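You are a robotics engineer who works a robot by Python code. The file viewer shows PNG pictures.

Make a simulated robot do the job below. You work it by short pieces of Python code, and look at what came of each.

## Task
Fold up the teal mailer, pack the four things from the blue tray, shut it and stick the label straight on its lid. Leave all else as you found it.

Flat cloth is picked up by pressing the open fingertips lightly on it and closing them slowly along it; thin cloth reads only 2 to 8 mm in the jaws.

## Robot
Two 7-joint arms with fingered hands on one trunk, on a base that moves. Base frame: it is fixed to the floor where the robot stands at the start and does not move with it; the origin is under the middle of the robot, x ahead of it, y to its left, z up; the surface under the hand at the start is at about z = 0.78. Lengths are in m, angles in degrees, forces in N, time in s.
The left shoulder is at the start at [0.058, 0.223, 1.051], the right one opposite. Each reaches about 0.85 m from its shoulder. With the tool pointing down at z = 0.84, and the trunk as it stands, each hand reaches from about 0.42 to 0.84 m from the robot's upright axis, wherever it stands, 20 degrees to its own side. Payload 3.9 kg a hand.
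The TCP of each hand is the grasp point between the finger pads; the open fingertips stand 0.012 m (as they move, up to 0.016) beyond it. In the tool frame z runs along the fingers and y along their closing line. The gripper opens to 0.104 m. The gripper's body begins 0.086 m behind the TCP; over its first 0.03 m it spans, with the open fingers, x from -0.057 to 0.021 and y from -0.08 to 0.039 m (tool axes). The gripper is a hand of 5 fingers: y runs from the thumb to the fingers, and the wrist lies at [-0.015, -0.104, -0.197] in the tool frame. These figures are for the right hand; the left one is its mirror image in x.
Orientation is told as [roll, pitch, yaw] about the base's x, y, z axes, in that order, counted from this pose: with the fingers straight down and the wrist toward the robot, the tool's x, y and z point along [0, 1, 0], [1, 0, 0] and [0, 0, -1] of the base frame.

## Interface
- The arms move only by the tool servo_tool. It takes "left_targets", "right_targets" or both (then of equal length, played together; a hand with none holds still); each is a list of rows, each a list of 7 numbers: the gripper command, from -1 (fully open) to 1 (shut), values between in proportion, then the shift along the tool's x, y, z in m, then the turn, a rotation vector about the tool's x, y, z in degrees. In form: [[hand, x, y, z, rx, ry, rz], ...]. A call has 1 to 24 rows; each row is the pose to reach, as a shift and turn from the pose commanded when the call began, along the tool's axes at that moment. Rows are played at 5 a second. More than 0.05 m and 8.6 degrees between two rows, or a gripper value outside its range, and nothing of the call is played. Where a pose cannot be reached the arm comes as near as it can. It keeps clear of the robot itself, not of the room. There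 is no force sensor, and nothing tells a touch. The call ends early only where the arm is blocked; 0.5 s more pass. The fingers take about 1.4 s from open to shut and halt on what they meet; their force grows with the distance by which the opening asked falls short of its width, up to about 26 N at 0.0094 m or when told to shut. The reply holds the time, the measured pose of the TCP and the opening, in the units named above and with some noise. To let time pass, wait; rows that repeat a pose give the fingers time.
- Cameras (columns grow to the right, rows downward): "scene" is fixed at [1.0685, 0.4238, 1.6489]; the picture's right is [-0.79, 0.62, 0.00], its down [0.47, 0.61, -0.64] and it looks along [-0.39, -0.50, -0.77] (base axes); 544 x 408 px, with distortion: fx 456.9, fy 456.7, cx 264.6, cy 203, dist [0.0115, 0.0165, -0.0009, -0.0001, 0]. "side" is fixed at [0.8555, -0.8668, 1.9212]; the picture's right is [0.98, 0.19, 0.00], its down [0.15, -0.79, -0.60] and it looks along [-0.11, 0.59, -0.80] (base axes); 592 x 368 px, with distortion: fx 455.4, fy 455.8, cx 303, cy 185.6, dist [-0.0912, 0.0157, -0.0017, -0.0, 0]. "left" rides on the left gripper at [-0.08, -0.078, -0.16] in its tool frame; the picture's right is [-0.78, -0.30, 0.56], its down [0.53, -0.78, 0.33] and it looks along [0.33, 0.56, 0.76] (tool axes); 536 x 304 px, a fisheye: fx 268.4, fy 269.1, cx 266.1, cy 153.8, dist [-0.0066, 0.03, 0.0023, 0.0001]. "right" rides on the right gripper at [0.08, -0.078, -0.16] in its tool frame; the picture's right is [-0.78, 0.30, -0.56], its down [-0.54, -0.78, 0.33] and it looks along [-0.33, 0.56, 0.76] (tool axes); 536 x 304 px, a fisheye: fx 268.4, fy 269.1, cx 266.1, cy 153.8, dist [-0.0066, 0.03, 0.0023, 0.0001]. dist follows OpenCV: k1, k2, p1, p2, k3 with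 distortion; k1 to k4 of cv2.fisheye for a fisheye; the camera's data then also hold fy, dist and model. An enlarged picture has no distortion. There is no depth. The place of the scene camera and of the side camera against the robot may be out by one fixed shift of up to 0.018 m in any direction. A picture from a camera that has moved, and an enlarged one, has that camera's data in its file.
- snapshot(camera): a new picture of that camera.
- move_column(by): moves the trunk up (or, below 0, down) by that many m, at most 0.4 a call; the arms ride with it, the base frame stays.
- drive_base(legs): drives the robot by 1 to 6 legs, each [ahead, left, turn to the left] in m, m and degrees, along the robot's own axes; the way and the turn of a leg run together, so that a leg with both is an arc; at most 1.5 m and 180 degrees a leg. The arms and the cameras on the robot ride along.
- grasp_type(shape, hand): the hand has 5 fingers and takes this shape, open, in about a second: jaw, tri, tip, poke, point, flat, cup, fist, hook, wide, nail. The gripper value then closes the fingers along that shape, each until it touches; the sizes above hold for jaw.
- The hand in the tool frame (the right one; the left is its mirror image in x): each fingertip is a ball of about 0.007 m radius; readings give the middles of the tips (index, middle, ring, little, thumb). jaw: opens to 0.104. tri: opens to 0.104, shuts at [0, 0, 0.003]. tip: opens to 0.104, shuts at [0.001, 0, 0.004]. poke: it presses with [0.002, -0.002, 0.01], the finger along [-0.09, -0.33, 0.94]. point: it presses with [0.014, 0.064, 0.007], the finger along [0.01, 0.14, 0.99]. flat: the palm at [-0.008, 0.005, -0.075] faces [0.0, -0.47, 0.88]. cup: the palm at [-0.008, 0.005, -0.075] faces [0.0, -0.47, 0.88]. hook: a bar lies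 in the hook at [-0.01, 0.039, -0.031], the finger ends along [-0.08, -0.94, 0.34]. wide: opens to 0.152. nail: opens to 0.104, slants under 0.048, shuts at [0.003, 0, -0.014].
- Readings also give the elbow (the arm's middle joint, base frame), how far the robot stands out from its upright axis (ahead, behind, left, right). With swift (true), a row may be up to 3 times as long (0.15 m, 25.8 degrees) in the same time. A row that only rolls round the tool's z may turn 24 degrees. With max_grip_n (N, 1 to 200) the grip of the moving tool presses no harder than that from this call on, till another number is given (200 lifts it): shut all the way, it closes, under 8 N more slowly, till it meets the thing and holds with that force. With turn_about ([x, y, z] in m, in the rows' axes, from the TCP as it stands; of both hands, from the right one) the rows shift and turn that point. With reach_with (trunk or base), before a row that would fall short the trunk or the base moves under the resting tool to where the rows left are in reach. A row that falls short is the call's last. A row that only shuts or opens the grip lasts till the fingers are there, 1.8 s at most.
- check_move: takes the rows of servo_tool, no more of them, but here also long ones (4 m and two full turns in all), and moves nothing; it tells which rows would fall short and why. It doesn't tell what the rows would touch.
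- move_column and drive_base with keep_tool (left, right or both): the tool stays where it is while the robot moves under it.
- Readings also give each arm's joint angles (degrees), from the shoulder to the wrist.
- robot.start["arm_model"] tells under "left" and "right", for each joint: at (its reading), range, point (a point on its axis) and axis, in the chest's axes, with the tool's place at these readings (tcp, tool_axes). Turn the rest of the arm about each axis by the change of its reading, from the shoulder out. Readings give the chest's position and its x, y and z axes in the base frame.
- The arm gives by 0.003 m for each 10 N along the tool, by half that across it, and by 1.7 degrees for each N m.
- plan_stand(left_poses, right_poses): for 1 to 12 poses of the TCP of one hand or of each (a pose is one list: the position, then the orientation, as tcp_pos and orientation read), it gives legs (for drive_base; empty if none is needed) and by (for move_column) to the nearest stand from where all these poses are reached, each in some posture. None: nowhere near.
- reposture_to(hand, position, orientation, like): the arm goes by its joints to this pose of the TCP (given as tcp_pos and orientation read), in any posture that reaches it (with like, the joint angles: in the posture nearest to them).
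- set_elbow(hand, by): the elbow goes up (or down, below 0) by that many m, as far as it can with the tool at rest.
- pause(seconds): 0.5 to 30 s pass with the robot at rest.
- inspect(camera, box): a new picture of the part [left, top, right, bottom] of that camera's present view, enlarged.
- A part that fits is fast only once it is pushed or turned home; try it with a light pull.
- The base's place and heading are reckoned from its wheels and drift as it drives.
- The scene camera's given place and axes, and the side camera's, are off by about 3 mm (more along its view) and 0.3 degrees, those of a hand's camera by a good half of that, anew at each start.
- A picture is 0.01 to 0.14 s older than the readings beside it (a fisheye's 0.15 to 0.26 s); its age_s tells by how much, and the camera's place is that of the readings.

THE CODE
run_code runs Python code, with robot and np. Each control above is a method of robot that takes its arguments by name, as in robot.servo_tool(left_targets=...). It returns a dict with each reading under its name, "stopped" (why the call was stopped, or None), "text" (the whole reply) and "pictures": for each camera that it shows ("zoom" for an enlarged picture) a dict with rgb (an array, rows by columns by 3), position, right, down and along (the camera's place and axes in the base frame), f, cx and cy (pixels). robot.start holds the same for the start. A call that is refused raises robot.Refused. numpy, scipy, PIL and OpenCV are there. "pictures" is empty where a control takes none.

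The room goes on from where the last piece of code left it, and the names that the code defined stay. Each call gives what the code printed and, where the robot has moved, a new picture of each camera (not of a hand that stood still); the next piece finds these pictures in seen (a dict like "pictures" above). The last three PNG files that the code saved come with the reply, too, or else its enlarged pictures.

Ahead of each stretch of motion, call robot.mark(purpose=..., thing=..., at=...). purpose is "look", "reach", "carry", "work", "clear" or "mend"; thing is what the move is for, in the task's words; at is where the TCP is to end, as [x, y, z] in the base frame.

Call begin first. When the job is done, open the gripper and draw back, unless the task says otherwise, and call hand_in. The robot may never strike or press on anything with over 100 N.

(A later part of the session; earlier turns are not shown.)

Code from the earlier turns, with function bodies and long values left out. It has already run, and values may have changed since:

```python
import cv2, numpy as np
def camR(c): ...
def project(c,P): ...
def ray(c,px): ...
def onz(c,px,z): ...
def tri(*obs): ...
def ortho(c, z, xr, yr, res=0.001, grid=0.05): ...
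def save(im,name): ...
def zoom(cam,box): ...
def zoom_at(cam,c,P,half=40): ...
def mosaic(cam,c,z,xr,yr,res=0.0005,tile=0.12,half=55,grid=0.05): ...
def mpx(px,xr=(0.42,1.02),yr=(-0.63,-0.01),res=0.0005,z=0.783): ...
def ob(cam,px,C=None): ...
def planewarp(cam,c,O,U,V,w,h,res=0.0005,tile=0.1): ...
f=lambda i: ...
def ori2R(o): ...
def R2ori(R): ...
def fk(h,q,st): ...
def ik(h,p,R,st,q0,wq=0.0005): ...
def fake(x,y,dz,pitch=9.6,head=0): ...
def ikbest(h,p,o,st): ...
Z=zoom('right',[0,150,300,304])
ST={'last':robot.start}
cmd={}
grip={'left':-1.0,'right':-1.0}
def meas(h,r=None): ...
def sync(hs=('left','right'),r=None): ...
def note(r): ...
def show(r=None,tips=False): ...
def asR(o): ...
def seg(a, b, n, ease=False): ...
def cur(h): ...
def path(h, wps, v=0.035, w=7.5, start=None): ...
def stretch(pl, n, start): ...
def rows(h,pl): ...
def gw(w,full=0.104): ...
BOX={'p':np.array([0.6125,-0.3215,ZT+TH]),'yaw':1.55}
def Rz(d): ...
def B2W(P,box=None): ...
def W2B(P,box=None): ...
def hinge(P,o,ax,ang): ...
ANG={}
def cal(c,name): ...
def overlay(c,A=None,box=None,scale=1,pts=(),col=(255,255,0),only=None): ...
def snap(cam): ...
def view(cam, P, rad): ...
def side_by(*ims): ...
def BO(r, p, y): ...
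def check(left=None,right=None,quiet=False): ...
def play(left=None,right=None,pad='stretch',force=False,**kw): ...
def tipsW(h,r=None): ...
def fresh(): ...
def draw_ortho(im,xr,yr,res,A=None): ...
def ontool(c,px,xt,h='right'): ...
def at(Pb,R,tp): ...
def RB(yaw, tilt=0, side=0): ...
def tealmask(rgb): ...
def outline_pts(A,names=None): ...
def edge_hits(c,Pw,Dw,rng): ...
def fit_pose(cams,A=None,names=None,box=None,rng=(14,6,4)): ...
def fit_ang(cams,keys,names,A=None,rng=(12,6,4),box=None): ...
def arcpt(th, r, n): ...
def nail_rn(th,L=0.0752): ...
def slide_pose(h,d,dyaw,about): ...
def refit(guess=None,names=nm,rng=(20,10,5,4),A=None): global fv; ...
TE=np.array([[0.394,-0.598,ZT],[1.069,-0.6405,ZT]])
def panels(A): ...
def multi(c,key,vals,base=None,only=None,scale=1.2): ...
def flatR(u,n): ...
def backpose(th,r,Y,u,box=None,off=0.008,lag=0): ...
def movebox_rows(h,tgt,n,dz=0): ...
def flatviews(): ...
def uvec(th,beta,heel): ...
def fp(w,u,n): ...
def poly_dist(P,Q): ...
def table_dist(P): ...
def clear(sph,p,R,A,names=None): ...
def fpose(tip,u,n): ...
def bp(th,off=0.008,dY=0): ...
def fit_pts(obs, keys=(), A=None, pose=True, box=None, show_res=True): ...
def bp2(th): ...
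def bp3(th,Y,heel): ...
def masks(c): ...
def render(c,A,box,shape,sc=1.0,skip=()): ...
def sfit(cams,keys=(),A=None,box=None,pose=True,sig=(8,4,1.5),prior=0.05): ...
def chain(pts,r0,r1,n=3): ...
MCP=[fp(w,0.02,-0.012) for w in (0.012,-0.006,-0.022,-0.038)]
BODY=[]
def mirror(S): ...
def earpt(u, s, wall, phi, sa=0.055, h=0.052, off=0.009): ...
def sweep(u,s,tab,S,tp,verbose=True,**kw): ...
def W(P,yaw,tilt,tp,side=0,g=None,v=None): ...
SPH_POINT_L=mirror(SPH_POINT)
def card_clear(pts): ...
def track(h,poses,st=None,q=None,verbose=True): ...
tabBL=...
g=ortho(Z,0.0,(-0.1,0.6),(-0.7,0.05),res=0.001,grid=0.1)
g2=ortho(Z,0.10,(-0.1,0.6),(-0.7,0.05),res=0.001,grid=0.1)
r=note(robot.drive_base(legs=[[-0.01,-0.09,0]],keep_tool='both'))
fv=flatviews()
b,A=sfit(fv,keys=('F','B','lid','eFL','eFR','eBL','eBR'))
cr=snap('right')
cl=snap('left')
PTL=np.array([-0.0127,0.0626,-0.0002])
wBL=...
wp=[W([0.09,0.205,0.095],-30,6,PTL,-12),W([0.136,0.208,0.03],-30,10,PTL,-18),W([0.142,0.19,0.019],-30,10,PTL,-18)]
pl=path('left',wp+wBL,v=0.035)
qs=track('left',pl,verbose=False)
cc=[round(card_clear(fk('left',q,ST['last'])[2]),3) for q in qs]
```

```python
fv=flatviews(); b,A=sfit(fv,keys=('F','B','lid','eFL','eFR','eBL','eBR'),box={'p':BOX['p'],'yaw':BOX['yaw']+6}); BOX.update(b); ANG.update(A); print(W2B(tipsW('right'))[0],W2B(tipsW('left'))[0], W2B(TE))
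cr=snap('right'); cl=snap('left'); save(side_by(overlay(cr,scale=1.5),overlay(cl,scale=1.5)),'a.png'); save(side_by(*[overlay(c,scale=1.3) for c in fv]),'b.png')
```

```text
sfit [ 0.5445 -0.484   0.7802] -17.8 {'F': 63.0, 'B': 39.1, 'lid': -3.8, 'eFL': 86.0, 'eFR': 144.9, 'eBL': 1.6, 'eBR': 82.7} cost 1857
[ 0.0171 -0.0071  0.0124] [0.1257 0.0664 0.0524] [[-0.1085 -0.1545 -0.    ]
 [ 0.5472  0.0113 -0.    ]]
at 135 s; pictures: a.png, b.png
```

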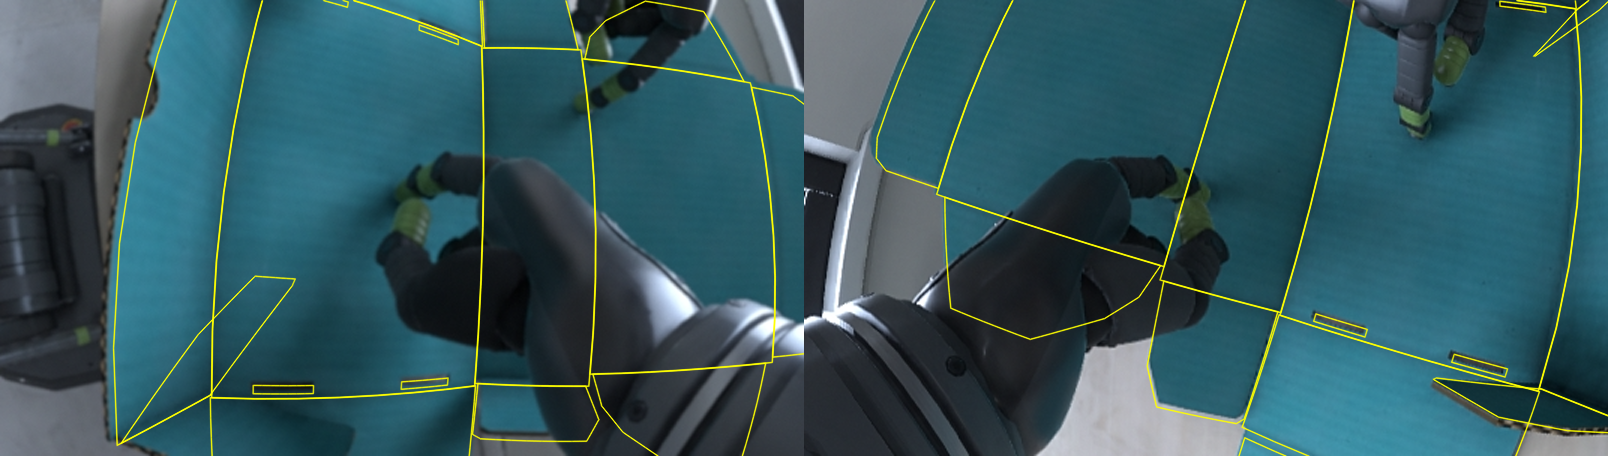

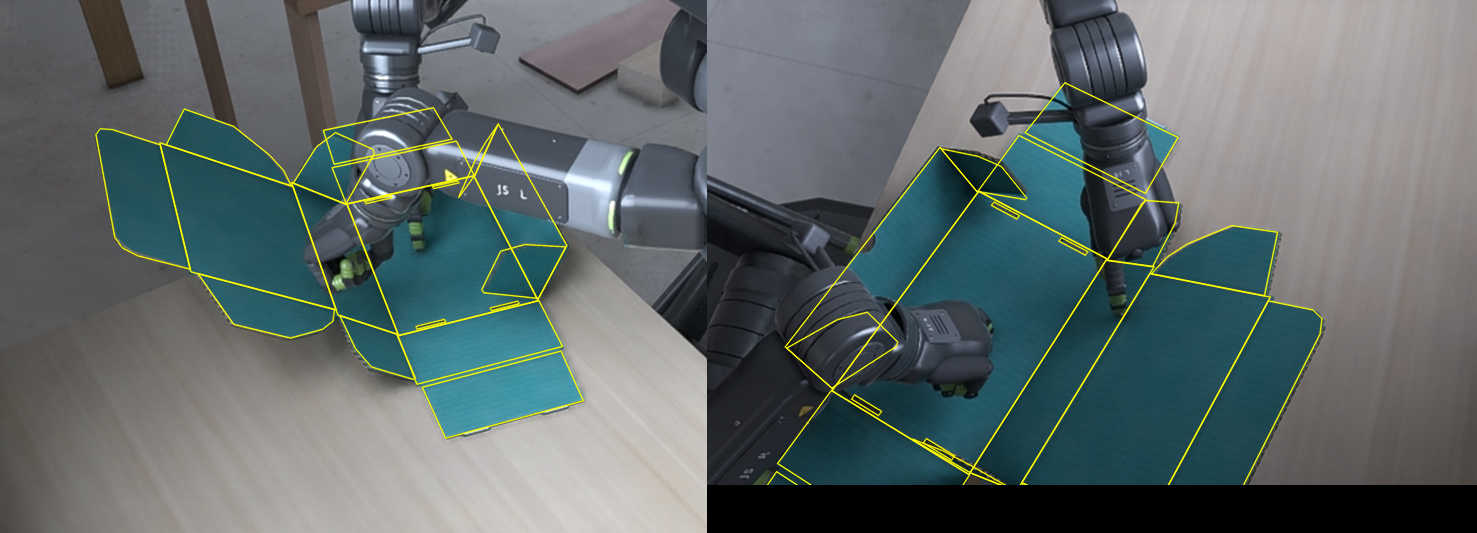

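```python
ANG.update({'eFR':83,'eBR':83,'lid':-2})
def jaw_spheres(w):
    y=w/2+0.007; S=list(BODY); z0=0.003
    for i,(x,dz,dy) in enumerate([(0.006,0,0),(-0.011,0,0),(-0.0275,-0.003,0),(-0.0425,-0.016,0.002)]):
        tip=np.array([x,y+dy,z0+dz]); m=MCP[i]; d=tip-m; L=np.linalg.norm(d); Lf=(0.096,0.1,0.095,0.08)[i]
        bulge=np.sqrt(max(Lf**2-L**2,0))/2*0.8; nrm=np.array([0,d[2],-d[1]])/np.hypot(d[1],d[2])
        S+=chain([m,m+d*0.5+nrm*bulge,m+d*0.8+nrm*bulge*0.6,tip],0.0095,0.0075)
    tip=np.array([0,-y,z0]); S+=chain([(0.003,-0.035,-0.095),(0.001,-0.038-0.25*y,-0.06),(0,-0.016-0.85*y,-0.022),tip],0.017,0.008)
    return S
def earframe(u,s,wall,phi,sa,h,lean):
    # pose (box axes) of a pinch on an ear: thumb outside, fingers inside; lean>0 tips the hand away from the ear's own wall
    o=earpt(u,s,wall,phi,sa,h,-0.0007); es=earpt(u,s,wall,phi,sa+1,h,-0.0007)-o; eh=earpt(u,s,wall,phi,sa,h+1,-0.0007)-o; en=o-earpt(u,s,wall,phi,sa,h,1-0.0007)
    z=-(np.cos(np.radians(lean))*eh+np.sin(np.radians(lean))*es); R=np.array([np.cross(en,z),en,z]).T
    return o,R
def earpose(u,s,wall,phi,sa=0.048,h=0.04,lean=26,back=0):
    o,R=earframe(u,s,wall,phi,sa,h,lean); return B2W(o-R[:,2]*back),Rz(BOX['yaw'])@R
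SJ=jaw_spheres(0.045)
for back in (0.07,0.04,0.0):
    p,R=earpose(1,-1,39,84,back=back); print(W2B(p),R2ori(R),{k:v for k,v in clear(SJ,p,R,ANG).items() if v<15})
for wall in (55,75,91):
    p,R=earpose(1,-1,wall,87); print(W2B(p),{k:v for k,v in clear(jaw_spheres(0.002),p,R,{**ANG,'B':wall,'eBR':87}).items() if v<15})
track('right',[earpose(1,-1,39,84,back=0.07),earpose(1,-1,39,84),earpose(1,-1,65,87),earpose(1,-1,91,88)]);
```

```text
[ 0.1101 -0.1275  0.1282] [24.846  -4.6595 75.9864] {}
[ 0.0974 -0.1261  0.101 ] [24.846  -4.6595 75.9864] {}
[ 0.0804 -0.1243  0.0649] [24.846  -4.6595 75.9864] {'B': 11, 'lid': 12}
[ 0.063  -0.1218  0.0629] {'B': 8, 'eBR': -1, 'lid': 9, 'wR': 10}
[ 0.0434 -0.1218  0.0537] {'B': 8, 'eBR': -1, 'lid': 9, 'wR': 10}
[ 0.0307 -0.1218  0.0419] {'B': 8, 'eBR': -1, 'lid': 9, 'wR': 10}
  e 0.000 0.0 [  49.   30.  -15.   74.   86. -112.  -43.] elb [ 0.39 -0.79  0.96] wr [ 0.68 -0.78  1.07] card 0.721
  e 0.000 0.0 [  39.   30.  -14.   79.   85. -107.  -46.] elb [ 0.36 -0.79  0.93] wr [ 0.65 -0.76  1.01] card 0.722
  e 0.000 0.0 [ 22.  34.  -9. 110.  71. -93. -46.] elb [ 0.28 -0.81  0.9 ] wr [ 0.54 -0.72  1.03] card 0.690
  e 0.000 0.0 [  2.  33.  -6. 130.  49. -74. -54.] elb [ 0.19 -0.81  0.88] wr [ 0.44 -0.69  1.  ] card 0.666
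at 135 s; pictures: none, as the robot has not moved
```

```python
sync(['left']); LE=32
pl=path('left',[W([0.09,0.10,0.095],-36,-6,PTL),W([0.06,0.225,0.10],-35,8,PTL)])
p,R=cmd['right']; pa,Ra=earpose(1,-1,39,84,lean=LE,back=0.085)
pr=path('right',[(p+[0,0,0.03],None,None,0.02),(p+[0,-0.01,0.095],None,None),(pa,Ra,None)])
robot.mark(purpose='mend',thing='back wall of the teal mailer',at=list(earpose(1,-1,39,84,lean=LE)[0]))
play(pl,pr); sync(['right'])
r=note(robot.grasp_type(shape='jaw',hand='right')); grip['right']=-1.0
pr=path('right',[(*earpose(1,-1,39,84,lean=LE,back=0.05),gw(0.045),0.018),(*earpose(1,-1,39,84,lean=LE),gw(0.035),0.02)])
play(None,pr); show(tips=True)
v=view('right',cmd['right'][0],0.07); v2=view('scene',cmd['right'][0],0.1)
save(side_by(overlay(v,scale=1.1),overlay(v2,scale=1.3)),'a.png')
```

```text
t 140.8 stopped None base [0.1521, -0.4077, -0.6] chest [0.1375, -0.4066, 1.1513]
  left [ 0.6419 -0.2312  0.8688] [0.0, -8.0, -52.9] w 0.0 d(mm) [-1.2 -0.1  0.2] da 0.1 q [ 67  59 -73 105  83 -43 -11] elb [0.35 0.08 1.07]
    tips [[-0.0134, 0.0629, 0.0003], [0.0101, -0.007, -0.0572], [0.0247, -0.0088, -0.063], [0.037, -0.0099, -0.0665], [-0.0179, 0.0309, -0.0265]]
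  right [ 0.5836 -0.626   0.8414] [19.0, -4.9, 76.2] w 0.0348 d(mm) [ 0.5  1.  -1. ] da 0.4 q [ 40  40 -27  85  94 -93 -46] elb [ 0.34 -0.84  0.96]
    tips [[0.0051, 0.0221, 0.0039], [-0.0111, 0.0233, 0.0042], [-0.0272, 0.025, -0.0004], [-0.043, 0.0273, -0.0121], [-0.0006, -0.0239, 0.0031]]
at 141 s; pictures: scene, right, left, side, a.png
```

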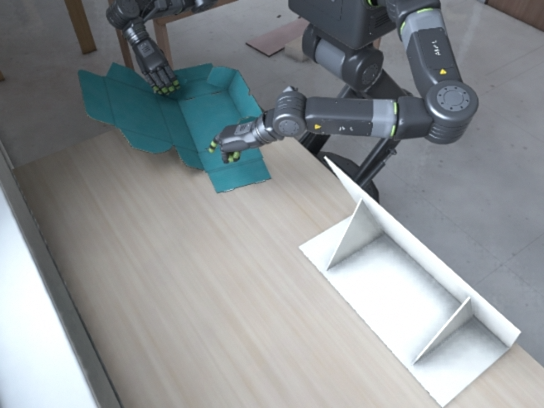

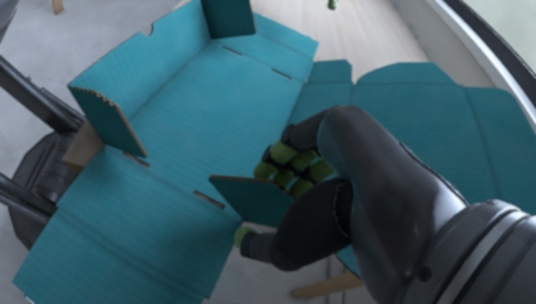

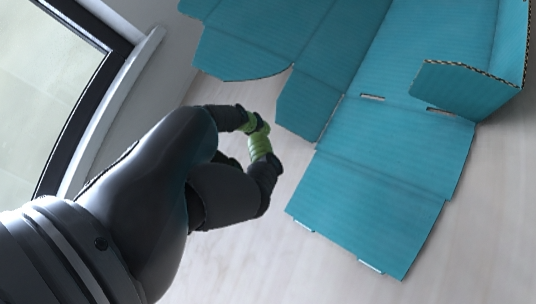

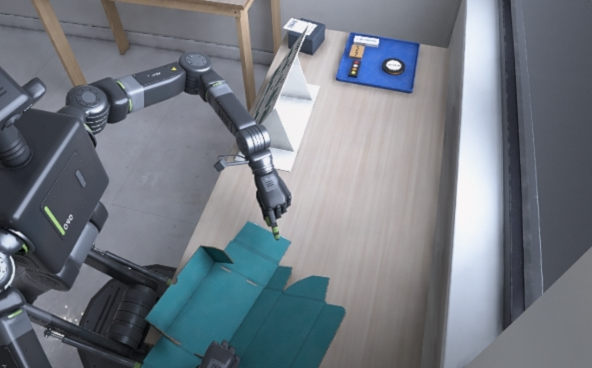

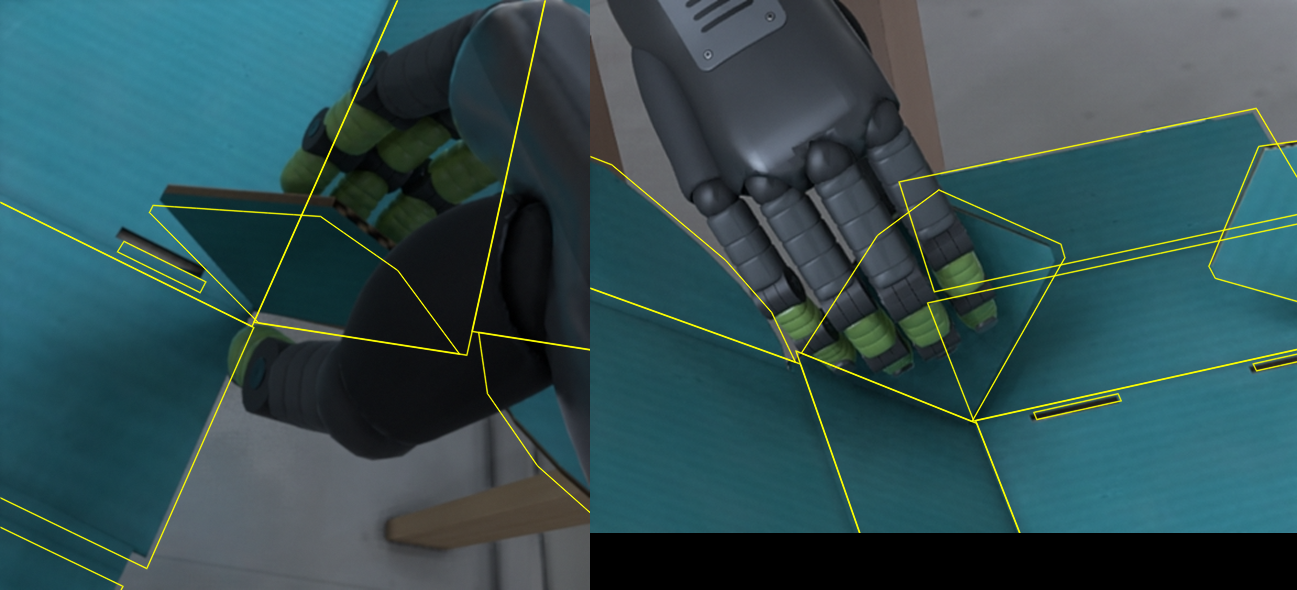

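```python
robot.mark(purpose='work',thing='back wall of the teal mailer',at=list(earpose(1,-1,92,88,lean=LE)[0]))
play(None,[(*cmd['right'],1.0)],max_grip_n=200)
pr=[(*earpose(1,-1,w,np.interp(w,[39,90],[84,89]),lean=LE),1.0) for w in (45,52,59,66,73,80,86,92)]
pr.append((pr[-1][0]+[0,0,-0.002],pr[-1][1],1.0))
play(None,pr); show(tips=True)
fv=flatviews(); b,A=sfit(fv,keys=('F','B','lid','eFL','eBL'),A={**ANG,'B':85,'eBR':89,'lid':2}); BOX.update(b); ANG.update(A); print(W2B(tipsW('right')))
save(side_by(*[overlay(c,scale=1.3) for c in fv]),'b.png')
```

```text
t 145.0 stopped None base [0.1521, -0.4077, -0.6] chest [0.1357, -0.4065, 1.1508]
  left [ 0.641  -0.2306  0.87  ] [0.0, -8.0, -52.9] w 0.0 d(mm) [-2.1  0.5  1.4] da 0.1 q [ 66  59 -73 105  83 -43 -11] elb [0.35 0.08 1.07]
    tips [[-0.0134, 0.0629, 0.0003], [0.0101, -0.007, -0.0572], [0.0247, -0.0088, -0.063], [0.037, -0.0099, -0.0665], [-0.0179, 0.0309, -0.0265]]
  right [ 0.5347 -0.6075  0.82  ] [-34.3, -0.2, 73.4] w 0.0 d(mm) [-1.6  0.1  3.5] da 0.4 q [  3  52 -22 133  40 -54 -38] elb [ 0.19 -0.88  0.94]
    tips [[0.0063, 0.0037, 0.0044], [-0.011, 0.0023, 0.0022], [-0.0265, 0.0024, -0.001], [-0.0431, 0.0006, -0.0117], [0.0011, -0.0079, 0.001]]
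sfit [ 0.5568 -0.4896  0.7802] -24.81 {'F': 63.1, 'B': 96.6, 'lid': -6.7, 'eFL': 87.5, 'eBL': 1.9} cost 1056
[[ 0.0262 -0.113   0.0353]
 [ 0.0394 -0.1126  0.0469]
 [ 0.0502 -0.1109  0.0583]
 [ 0.0581 -0.1117  0.0765]
 [ 0.0302 -0.1242  0.041 ]]
at 145 s; pictures: scene, right, side, b.png
```

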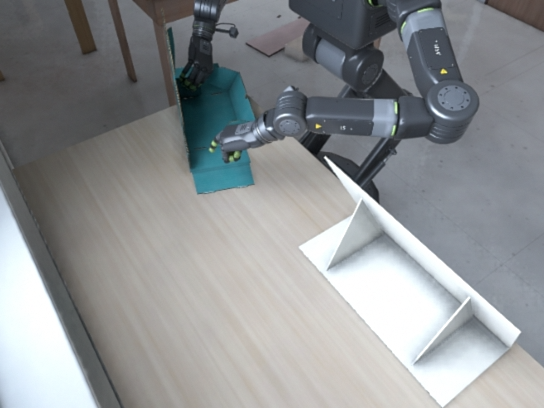

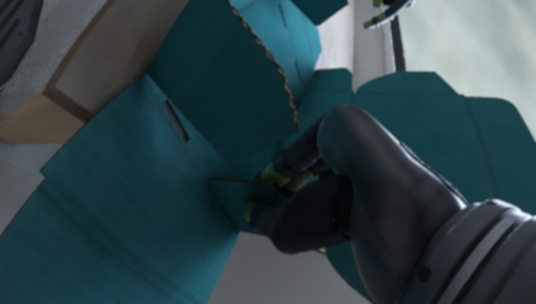

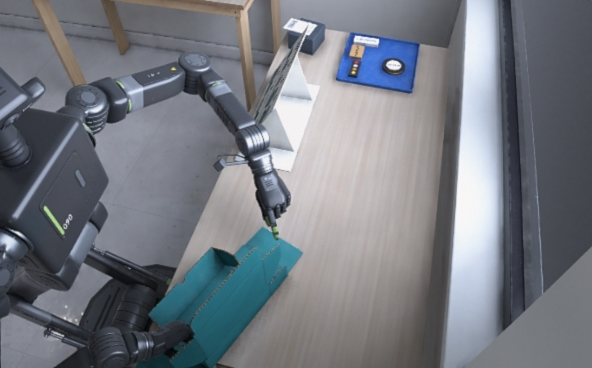

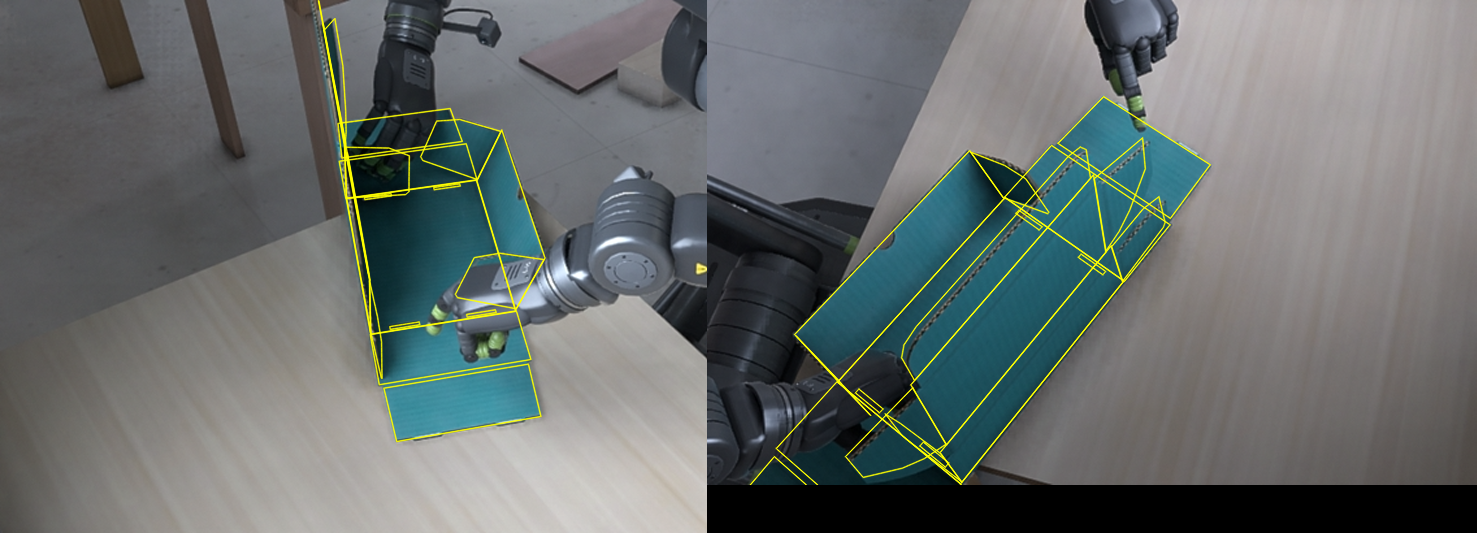

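```python
ANG.update({'B':92,'lid':-2,'eBL':0})
tabBL=[(-14,92,-55,18,-5),(12,92,-55,18,-5),(38,92,-55,14,0),(64,92,-52,8,5),(90,92,-48,0,10),(115,92,-42,-5,12),(140,92,-36,-6,14),(163,92,-30,-4,16)]
wBL=sweep(1,1,tabBL,SPH_POINT_L,PTL,sa=0.054,h=0.052)
wp=[W([0.098,0.215,0.065],-55,18,PTL,-5),W([0.105,0.185,0.056],-55,18,PTL,-5)]
pl=path('left',wp+wBL,v=0.03)
for p,R,g in pl[:5]: print({k:v for k,v in clear(SPH_POINT_L,p,R,ANG).items() if v<12},end=' ')
qs=track('left',pl,verbose=False); cc=[round(float(card_clear(fk('left',q,ST['last'])[2])),3) for q in qs]; print(cc, check(pl))
print('rcam',W2B(cmd['right'][0]+cmd['right'][1]@[0.085,-0.085,-0.17]),'lcam',W2B(pl[-1][0]+pl[-1][1]@[-0.085,-0.085,-0.17]))
```

```text
-14 [0.101 0.168 0.055] {'eBL': 2}
12 [0.077 0.173 0.055] {'eBL': 4}
38 [0.053 0.167 0.054] {'eBL': 2}
64 [0.034 0.152 0.053] {'eBL': 0}
90 [0.024 0.129 0.053] {'eBL': -2}
115 [0.024 0.105 0.053] {'eFL': 6, 'eBL': -2}
140 [0.034 0.084 0.053] {'eFL': 5, 'eBL': -2}
163 [0.051 0.07  0.054] {'eBL': -1}
{} {} {} {} {} [0.044, 0.03, 0.022, 0.025, 0.043, 0.049, 0.057, 0.059, 0.045, 0.043, 0.051, 0.063, 0.078, 0.089, 0.094, 0.096, 0.091, 0.09] True
rcam [-0.1211 -0.2229  0.1325] lcam [-0.1258  0.0375  0.207 ]
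at 145 s; pictures: scene, side
```

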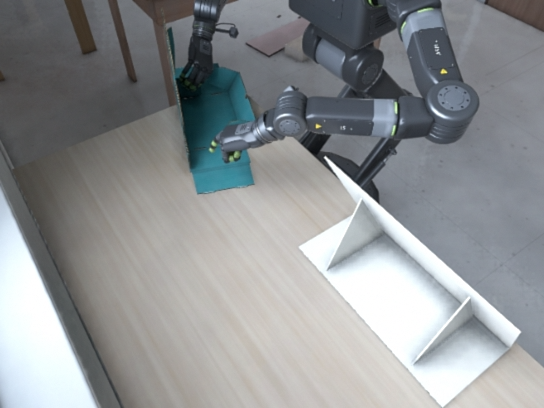

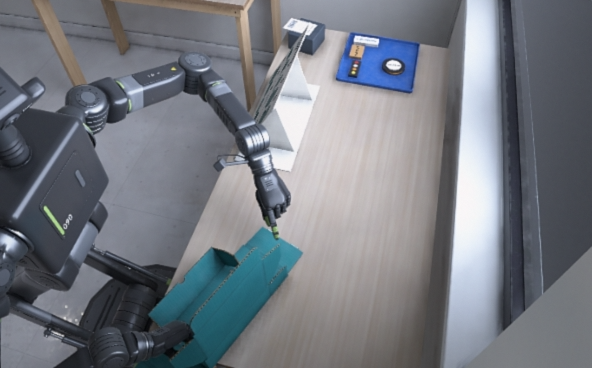

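```python
wBL=sweep(1,1,tabBL,SPH_POINT_L,PTL,sa=0.051,h=0.053,verbose=False)
wp=[W([0.092,0.209,0.065],-52,15,PTL,-3),W([0.104,0.182,0.056],-54,17,PTL,-5)]
pl=path('left',wp+wBL,v=0.03)
robot.mark(purpose='work',thing='left rear ear of the teal mailer',at=list(pl[-1][0]))
play(pl,path('right',[(cmd['right'][0]+[0,0,-0.001],None,None)]),pad='hold'); show(); print(W2B(tipsW('left'))[0])
fv=flatviews(); b,A=sfit(fv,keys=('F','B','lid'),A={**ANG,'eBL':150}); BOX.update(b); ANG.update(A)
save(side_by(overlay(view('scene',B2W([0.05,0.09,0.05]),0.1),scale=1.2),overlay(view('left',B2W([0.05,0.09,0.05]),0.1),scale=1.0)),'a.png')
```

```text
t 148.9 stopped None base [0.1521, -0.4077, -0.6] chest [0.1355, -0.4068, 1.1503]
  left [ 0.6126 -0.379   0.8463] [15.4, 2.1, -53.2] w 0.0959 d(mm) [4.  8.7 6.4] da 2.6 q [ 70  31 -82 111  42 -67  25] elb [ 0.45 -0.03  1.04]
  right [ 0.5359 -0.6149  0.8182] [-34.2, 1.2, 72.2] w 0.0 d(mm) [-0.4 -7.3  2.7] da 1.5 q [  3  52 -21 133  39 -55 -37] elb [ 0.19 -0.88  0.94]
[0.049  0.0918 0.0615]
sfit [ 0.5282 -0.5165  0.7802] -18.24 {'F': 57.7, 'B': 91.5, 'lid': -5.2} cost 3002
at 149 s; pictures: scene, right, left, side, a.png
```

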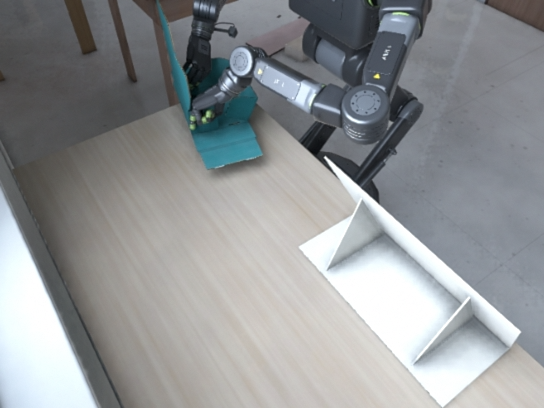

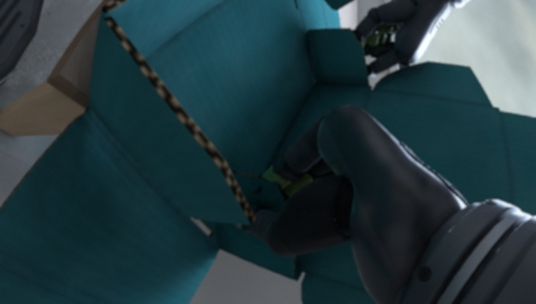

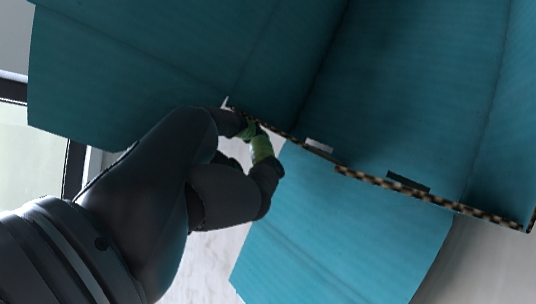

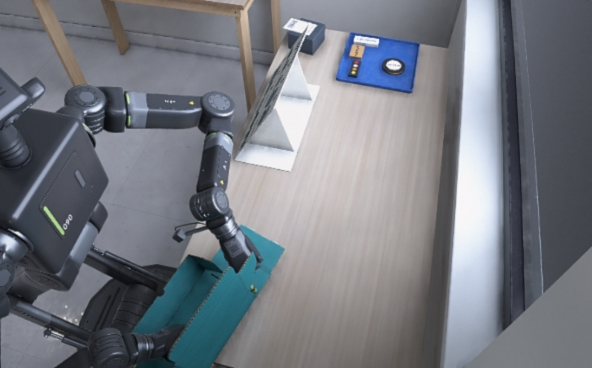

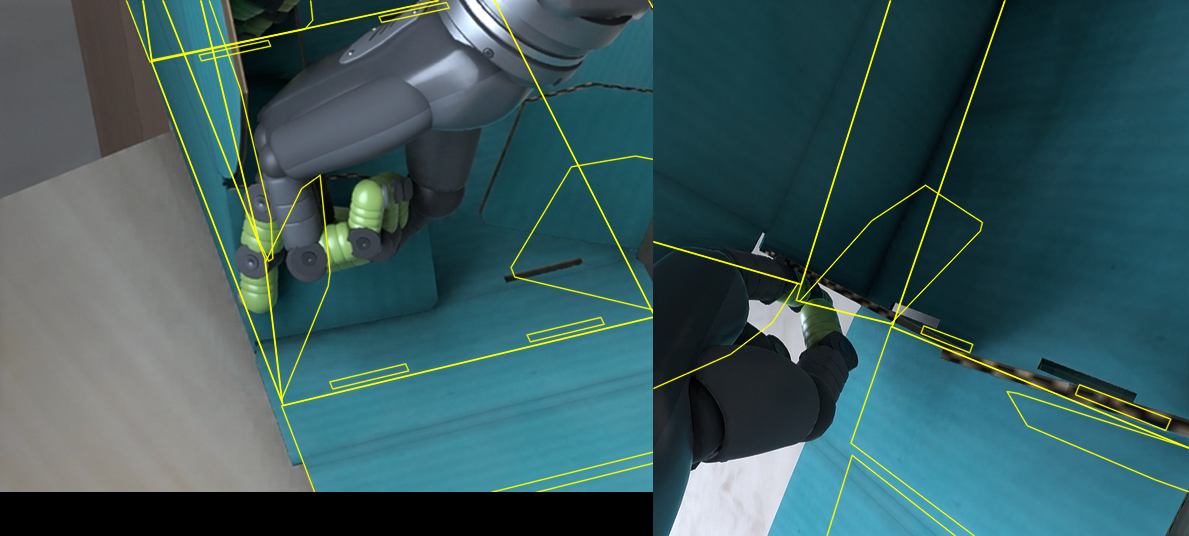

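```python
save(side_by(cv2.resize(fv[0]['rgb'],None,fx=1.4,fy=1.4),cv2.resize(fv[1]['rgb'],None,fx=1.4,fy=1.4)),'a.png')
save(side_by(zoom('right',[0,0,304,304])['rgb'],zoom('right',[200,0,440,240])['rgb'],zoom('left',[180,40,444,304])['rgb']),'b.png')
```

```text
at 149 s; pictures: a.png, b.png
```

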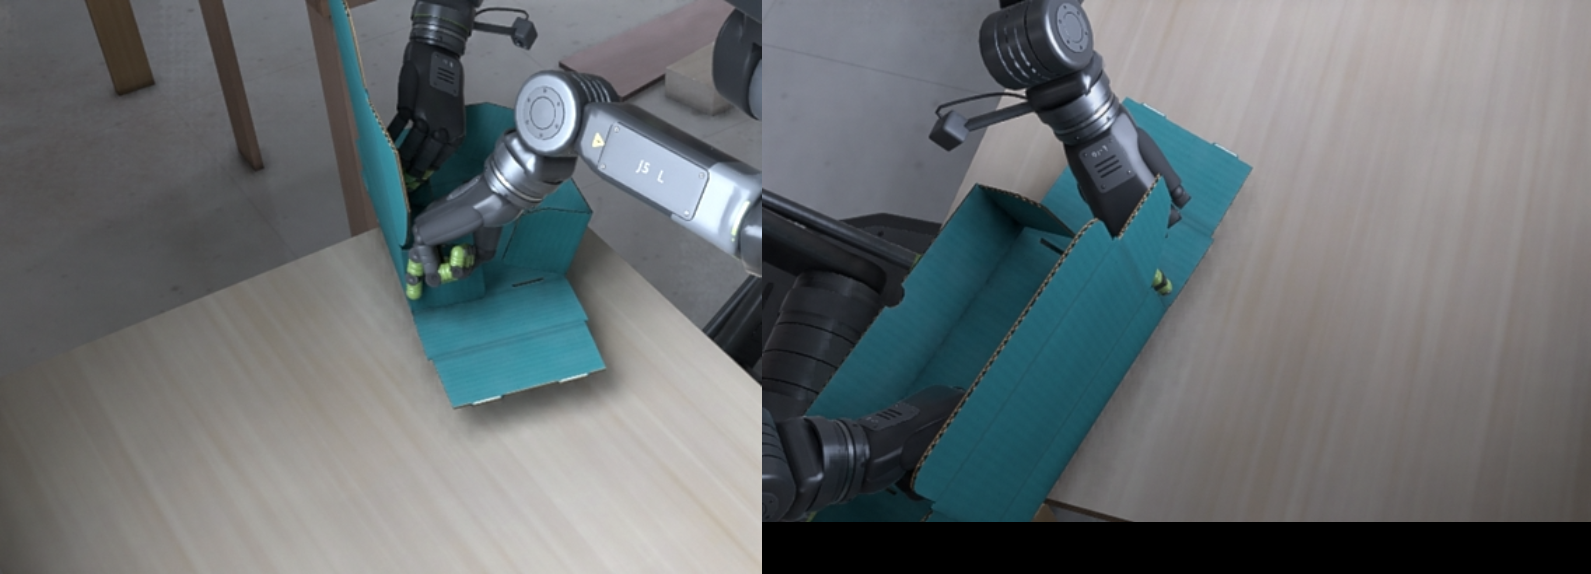

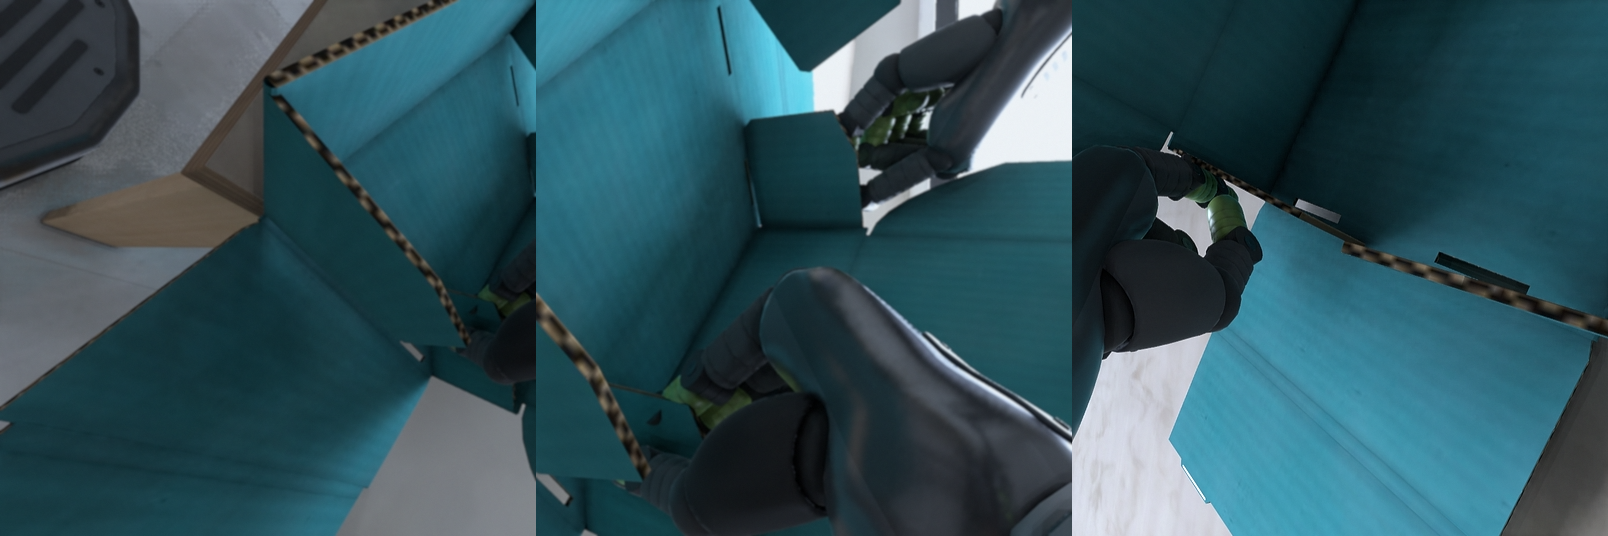

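```python
p,R=cmd['left']; Bz=Rz(-20)
pl=path('left',[(p+Bz@[-0.004,0.03,0.002],None,None,0.01),(p+Bz@[-0.012,0.07,0.008],None,None,0.015),(p+Bz@[-0.035,0.12,0.06],None,None,0.03)])
robot.mark(purpose='mend',thing='teal mailer',at=list(pl[-1][0]))
play(pl); show(tips=True)
fv=flatviews(); b,A=sfit(fv,keys=('F','B','lid','eBL','eFL'),A={**ANG,'eBL':50,'F':62},box={'p':np.array([0.535,-0.505,0.7802]),'yaw':-18}); BOX.update(b); ANG.update(A); print(W2B(tipsW('right')),W2B(TE))
save(side_by(*[overlay(c,scale=1.3) for c in fv]),'b.png'); save(side_by(overlay(snap('right'),scale=1.5),overlay(snap('left'),scale=1.5)),'a.png')
```

```text
t 151.5 stopped None base [0.1521, -0.4076, -0.6] chest [0.1374, -0.406, 1.1499]
  left [ 0.6148 -0.264   0.902 ] [15.9, 3.7, -55.0] w 0.0 d(mm) [-1.9 -1.   2.1] da 0.4 q [ 77  51 -80 119  59 -63  10] elb [0.39 0.06 1.09]
    tips [[-0.0136, 0.0632, -0.0001], [0.0101, -0.007, -0.0572], [0.0244, -0.0086, -0.0631], [0.037, -0.0099, -0.0665], [-0.0178, 0.0313, -0.0263]]
  right [ 0.5352 -0.6085  0.8186] [-34.3, 0.1, 73.3] w 0.0 d(mm) [-1.1 -0.9  3.1] da 0.3 q [  3  52 -22 133  40 -54 -38] elb [ 0.19 -0.88  0.94]
    tips [[0.0061, 0.0031, 0.0042], [-0.0103, -0.0009, 0.0006], [-0.0265, -0.0015, -0.0028], [-0.0424, 0.0003, -0.0131], [0.0045, -0.0101, 0.0034]]
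sfit [ 0.529  -0.4998  0.7802] -14.44 {'F': 59.7, 'B': 86.7, 'lid': 4.8, 'eBL': 50.0, 'eFL': 91.4} cost 1526
[[ 0.0306 -0.1005  0.0342]
 [ 0.0419 -0.1049  0.0464]
 [ 0.0534 -0.106   0.0583]
 [ 0.0608 -0.1044  0.0758]
 [ 0.0309 -0.1137  0.0358]] [[-0.1062 -0.1287 -0.    ]
 [ 0.5581 -0.0016 -0.    ]]
at 151 s; pictures: scene, right, left, side, b.png, a.png
```

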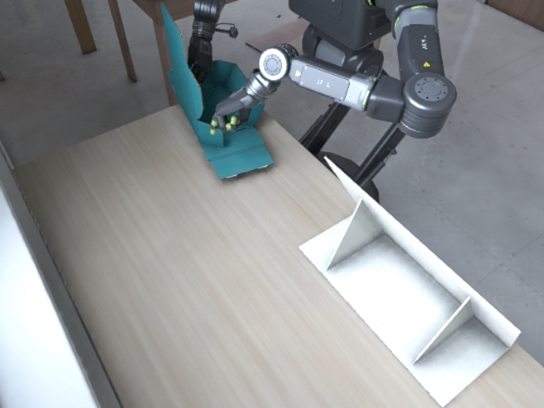

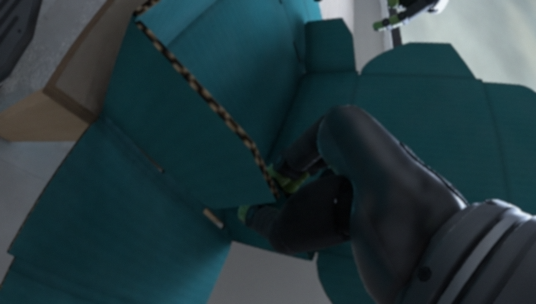

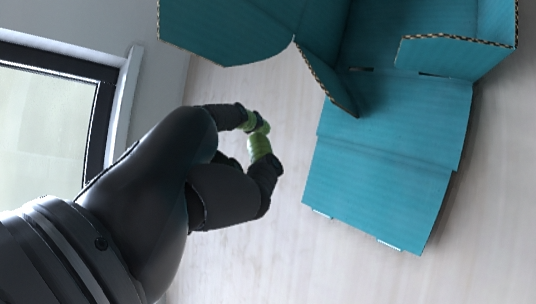

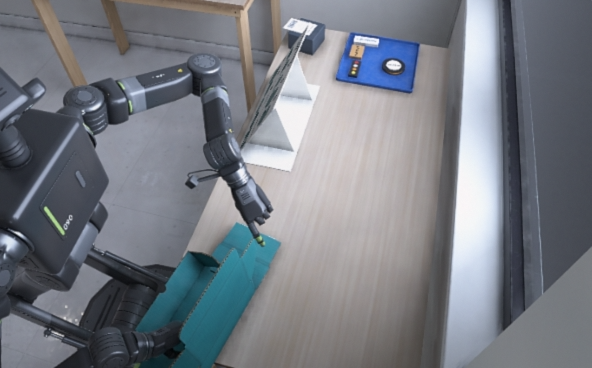

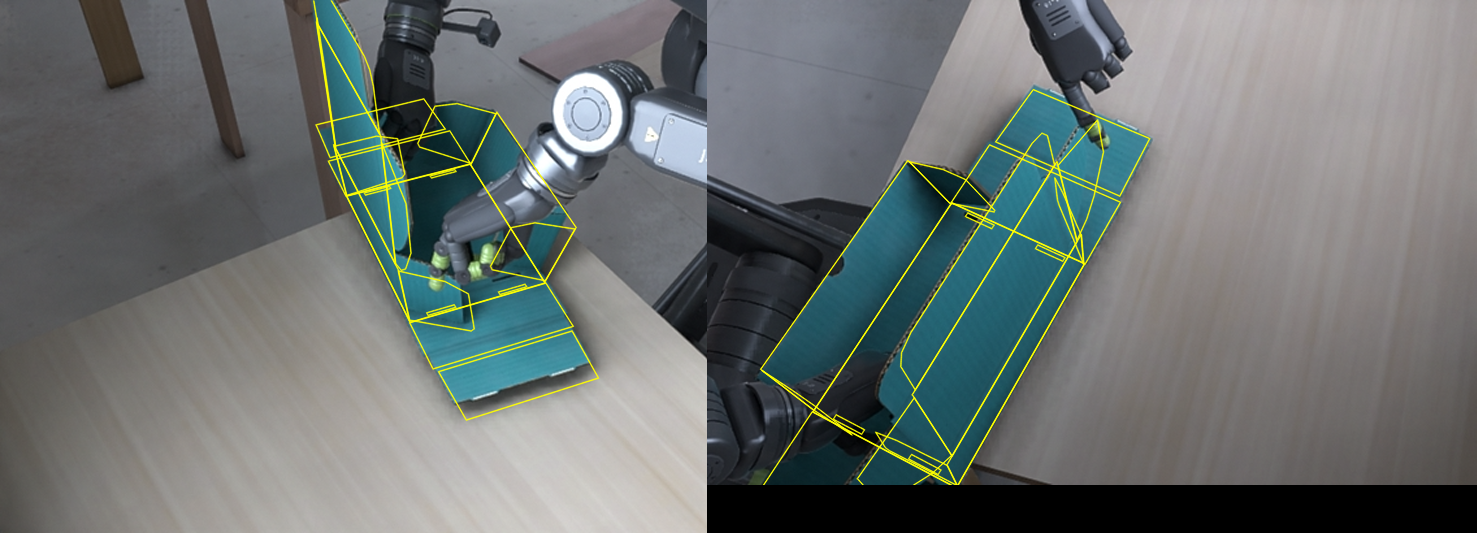

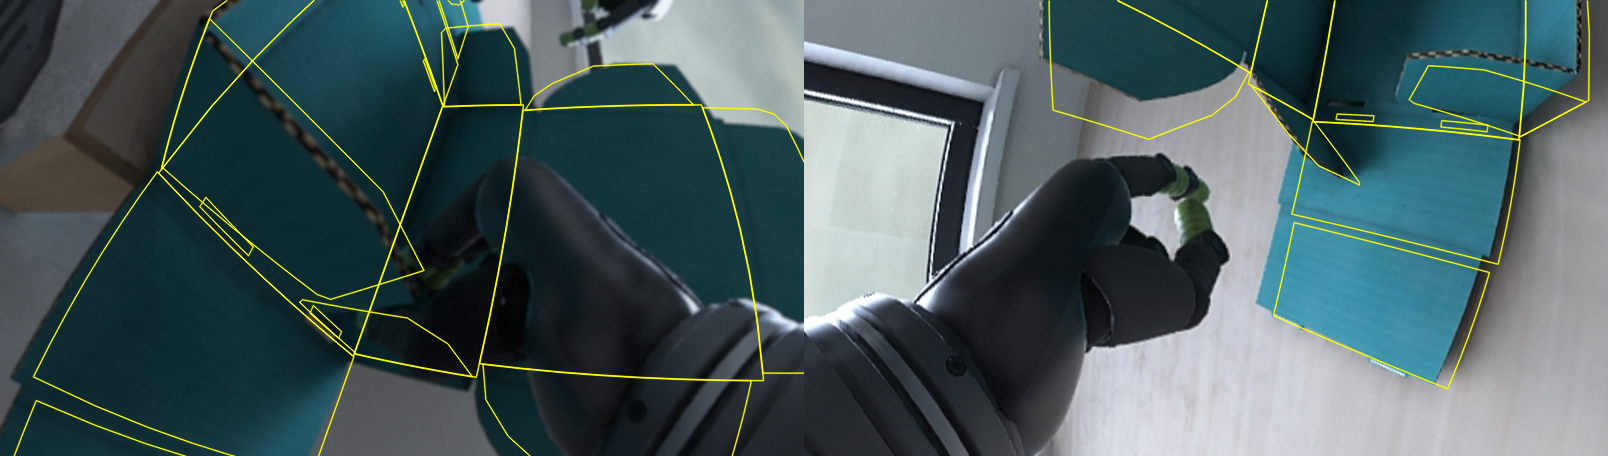

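```python
import inspect as _insp
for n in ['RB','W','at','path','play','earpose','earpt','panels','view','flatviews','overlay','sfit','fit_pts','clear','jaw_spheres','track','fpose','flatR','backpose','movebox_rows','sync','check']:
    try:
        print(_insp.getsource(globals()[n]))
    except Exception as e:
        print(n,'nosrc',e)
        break
fv=flatviews()
print(type(fv), [type(x) for x in fv] if not isinstance(fv,dict) else fv.keys())
```

```text
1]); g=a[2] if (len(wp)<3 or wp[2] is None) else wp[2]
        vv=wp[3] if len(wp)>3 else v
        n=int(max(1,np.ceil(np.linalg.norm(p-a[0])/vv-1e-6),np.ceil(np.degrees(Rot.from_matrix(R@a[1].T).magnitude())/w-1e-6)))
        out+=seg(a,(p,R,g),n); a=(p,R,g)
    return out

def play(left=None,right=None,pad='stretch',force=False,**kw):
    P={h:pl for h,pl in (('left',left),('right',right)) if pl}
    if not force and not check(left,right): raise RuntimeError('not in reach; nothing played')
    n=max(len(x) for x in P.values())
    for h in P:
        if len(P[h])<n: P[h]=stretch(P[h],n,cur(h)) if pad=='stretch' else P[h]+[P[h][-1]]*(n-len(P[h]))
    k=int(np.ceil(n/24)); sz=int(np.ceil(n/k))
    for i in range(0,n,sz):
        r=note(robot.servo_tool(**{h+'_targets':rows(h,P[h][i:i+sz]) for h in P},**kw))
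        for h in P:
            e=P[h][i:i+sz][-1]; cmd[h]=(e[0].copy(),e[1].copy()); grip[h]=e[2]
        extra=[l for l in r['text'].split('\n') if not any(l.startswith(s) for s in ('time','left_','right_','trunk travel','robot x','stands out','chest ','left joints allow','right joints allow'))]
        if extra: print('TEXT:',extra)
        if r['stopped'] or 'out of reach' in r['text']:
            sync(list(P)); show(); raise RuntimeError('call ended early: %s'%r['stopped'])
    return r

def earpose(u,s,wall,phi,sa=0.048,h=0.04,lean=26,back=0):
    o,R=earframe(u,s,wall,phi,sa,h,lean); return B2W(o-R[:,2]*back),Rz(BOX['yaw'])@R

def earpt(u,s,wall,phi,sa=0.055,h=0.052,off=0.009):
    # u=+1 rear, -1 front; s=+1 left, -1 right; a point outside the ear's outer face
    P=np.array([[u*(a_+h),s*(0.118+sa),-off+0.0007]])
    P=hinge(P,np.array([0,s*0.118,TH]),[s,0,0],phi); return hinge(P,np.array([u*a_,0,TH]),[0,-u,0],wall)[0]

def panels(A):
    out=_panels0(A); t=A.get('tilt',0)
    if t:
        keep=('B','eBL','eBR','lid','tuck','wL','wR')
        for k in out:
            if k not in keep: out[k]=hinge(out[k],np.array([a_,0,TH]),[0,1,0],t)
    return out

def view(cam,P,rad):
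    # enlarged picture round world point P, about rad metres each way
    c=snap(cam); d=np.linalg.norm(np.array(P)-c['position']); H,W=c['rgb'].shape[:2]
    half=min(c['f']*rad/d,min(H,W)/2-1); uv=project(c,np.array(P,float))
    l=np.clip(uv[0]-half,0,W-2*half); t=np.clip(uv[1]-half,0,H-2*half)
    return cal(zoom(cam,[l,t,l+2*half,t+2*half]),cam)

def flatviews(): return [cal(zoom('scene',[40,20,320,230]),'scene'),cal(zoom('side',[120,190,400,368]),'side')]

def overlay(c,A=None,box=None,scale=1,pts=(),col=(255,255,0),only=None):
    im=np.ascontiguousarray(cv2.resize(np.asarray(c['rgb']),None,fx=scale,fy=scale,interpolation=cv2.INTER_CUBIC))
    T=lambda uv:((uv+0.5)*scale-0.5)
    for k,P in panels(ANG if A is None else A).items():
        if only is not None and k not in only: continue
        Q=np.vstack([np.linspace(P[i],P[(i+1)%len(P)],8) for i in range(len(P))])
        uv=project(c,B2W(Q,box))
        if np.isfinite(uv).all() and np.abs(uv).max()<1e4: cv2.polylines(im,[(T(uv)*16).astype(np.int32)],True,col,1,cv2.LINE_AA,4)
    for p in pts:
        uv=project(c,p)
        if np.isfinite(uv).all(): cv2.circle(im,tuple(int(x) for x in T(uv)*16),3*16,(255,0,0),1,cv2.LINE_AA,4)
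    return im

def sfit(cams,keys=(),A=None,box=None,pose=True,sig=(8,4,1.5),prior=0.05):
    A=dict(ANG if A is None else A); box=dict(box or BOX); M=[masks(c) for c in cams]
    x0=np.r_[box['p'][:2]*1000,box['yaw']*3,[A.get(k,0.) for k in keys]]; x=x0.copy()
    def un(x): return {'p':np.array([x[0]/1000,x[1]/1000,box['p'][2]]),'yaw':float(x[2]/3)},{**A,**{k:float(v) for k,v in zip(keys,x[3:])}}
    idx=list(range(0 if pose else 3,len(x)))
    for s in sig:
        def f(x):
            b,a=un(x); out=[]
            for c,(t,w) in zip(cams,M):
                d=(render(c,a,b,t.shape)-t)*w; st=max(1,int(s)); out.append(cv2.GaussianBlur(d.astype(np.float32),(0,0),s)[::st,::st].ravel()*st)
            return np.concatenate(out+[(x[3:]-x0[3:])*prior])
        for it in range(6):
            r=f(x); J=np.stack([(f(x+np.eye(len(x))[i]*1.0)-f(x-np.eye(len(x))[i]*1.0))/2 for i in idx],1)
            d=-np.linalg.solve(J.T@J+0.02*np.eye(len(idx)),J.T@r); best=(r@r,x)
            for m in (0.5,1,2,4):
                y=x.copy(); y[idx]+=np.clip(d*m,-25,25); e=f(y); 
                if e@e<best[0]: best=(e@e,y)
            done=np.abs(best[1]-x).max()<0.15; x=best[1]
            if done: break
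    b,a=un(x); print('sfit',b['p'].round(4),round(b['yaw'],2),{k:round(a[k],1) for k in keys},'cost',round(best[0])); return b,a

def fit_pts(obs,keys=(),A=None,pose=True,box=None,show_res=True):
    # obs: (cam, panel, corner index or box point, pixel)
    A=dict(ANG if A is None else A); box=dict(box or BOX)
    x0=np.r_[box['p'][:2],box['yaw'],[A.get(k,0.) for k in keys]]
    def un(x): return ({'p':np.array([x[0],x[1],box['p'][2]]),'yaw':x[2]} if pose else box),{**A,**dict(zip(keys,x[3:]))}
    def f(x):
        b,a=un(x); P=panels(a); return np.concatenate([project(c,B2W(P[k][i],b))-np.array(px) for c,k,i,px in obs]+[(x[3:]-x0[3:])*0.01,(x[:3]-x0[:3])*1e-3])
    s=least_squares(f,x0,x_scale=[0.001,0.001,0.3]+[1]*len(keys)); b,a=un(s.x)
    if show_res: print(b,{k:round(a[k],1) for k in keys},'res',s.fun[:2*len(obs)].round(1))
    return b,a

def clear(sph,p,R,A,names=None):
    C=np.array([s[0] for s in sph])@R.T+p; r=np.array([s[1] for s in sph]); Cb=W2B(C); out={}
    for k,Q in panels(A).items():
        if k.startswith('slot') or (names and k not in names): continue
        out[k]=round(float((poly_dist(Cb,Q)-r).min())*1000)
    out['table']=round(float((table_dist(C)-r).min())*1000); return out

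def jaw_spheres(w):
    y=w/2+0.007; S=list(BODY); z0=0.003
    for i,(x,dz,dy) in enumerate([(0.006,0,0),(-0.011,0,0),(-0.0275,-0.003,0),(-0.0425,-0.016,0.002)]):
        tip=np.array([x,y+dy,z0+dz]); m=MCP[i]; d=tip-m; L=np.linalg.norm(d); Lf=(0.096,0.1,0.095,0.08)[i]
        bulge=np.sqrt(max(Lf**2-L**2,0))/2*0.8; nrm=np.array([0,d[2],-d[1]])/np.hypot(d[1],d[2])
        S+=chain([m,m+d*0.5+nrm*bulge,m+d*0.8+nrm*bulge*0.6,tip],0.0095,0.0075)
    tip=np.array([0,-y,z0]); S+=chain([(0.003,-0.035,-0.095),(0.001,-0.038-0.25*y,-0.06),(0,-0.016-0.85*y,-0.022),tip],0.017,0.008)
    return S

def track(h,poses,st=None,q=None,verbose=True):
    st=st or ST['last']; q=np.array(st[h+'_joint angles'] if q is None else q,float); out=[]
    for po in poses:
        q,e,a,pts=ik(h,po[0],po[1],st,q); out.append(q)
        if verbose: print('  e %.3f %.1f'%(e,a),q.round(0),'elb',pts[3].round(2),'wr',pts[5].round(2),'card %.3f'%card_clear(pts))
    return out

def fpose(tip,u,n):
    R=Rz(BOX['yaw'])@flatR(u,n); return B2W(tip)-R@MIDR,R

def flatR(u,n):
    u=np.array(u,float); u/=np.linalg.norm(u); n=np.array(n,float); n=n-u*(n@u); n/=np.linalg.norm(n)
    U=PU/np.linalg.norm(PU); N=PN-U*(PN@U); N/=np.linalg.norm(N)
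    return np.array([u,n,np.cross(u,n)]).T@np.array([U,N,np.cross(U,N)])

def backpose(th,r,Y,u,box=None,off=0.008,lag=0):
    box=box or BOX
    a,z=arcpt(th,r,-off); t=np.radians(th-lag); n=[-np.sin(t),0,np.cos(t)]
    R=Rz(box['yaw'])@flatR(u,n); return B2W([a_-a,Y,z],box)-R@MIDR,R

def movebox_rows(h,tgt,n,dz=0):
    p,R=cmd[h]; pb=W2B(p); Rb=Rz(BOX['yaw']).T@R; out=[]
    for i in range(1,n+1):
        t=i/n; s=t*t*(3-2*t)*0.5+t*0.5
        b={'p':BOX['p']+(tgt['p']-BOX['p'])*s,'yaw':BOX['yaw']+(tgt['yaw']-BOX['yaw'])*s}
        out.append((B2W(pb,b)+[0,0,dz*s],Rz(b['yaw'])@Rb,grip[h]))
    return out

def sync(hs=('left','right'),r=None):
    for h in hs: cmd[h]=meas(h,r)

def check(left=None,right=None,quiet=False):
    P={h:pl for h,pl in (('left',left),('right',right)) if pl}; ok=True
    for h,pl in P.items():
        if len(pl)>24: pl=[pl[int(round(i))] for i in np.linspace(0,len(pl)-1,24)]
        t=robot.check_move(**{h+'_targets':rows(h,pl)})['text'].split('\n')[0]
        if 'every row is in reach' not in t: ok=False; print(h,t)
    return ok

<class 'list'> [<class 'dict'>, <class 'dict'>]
at 151 s; pictures: 660_zoom.png, 661_zoom.png
```

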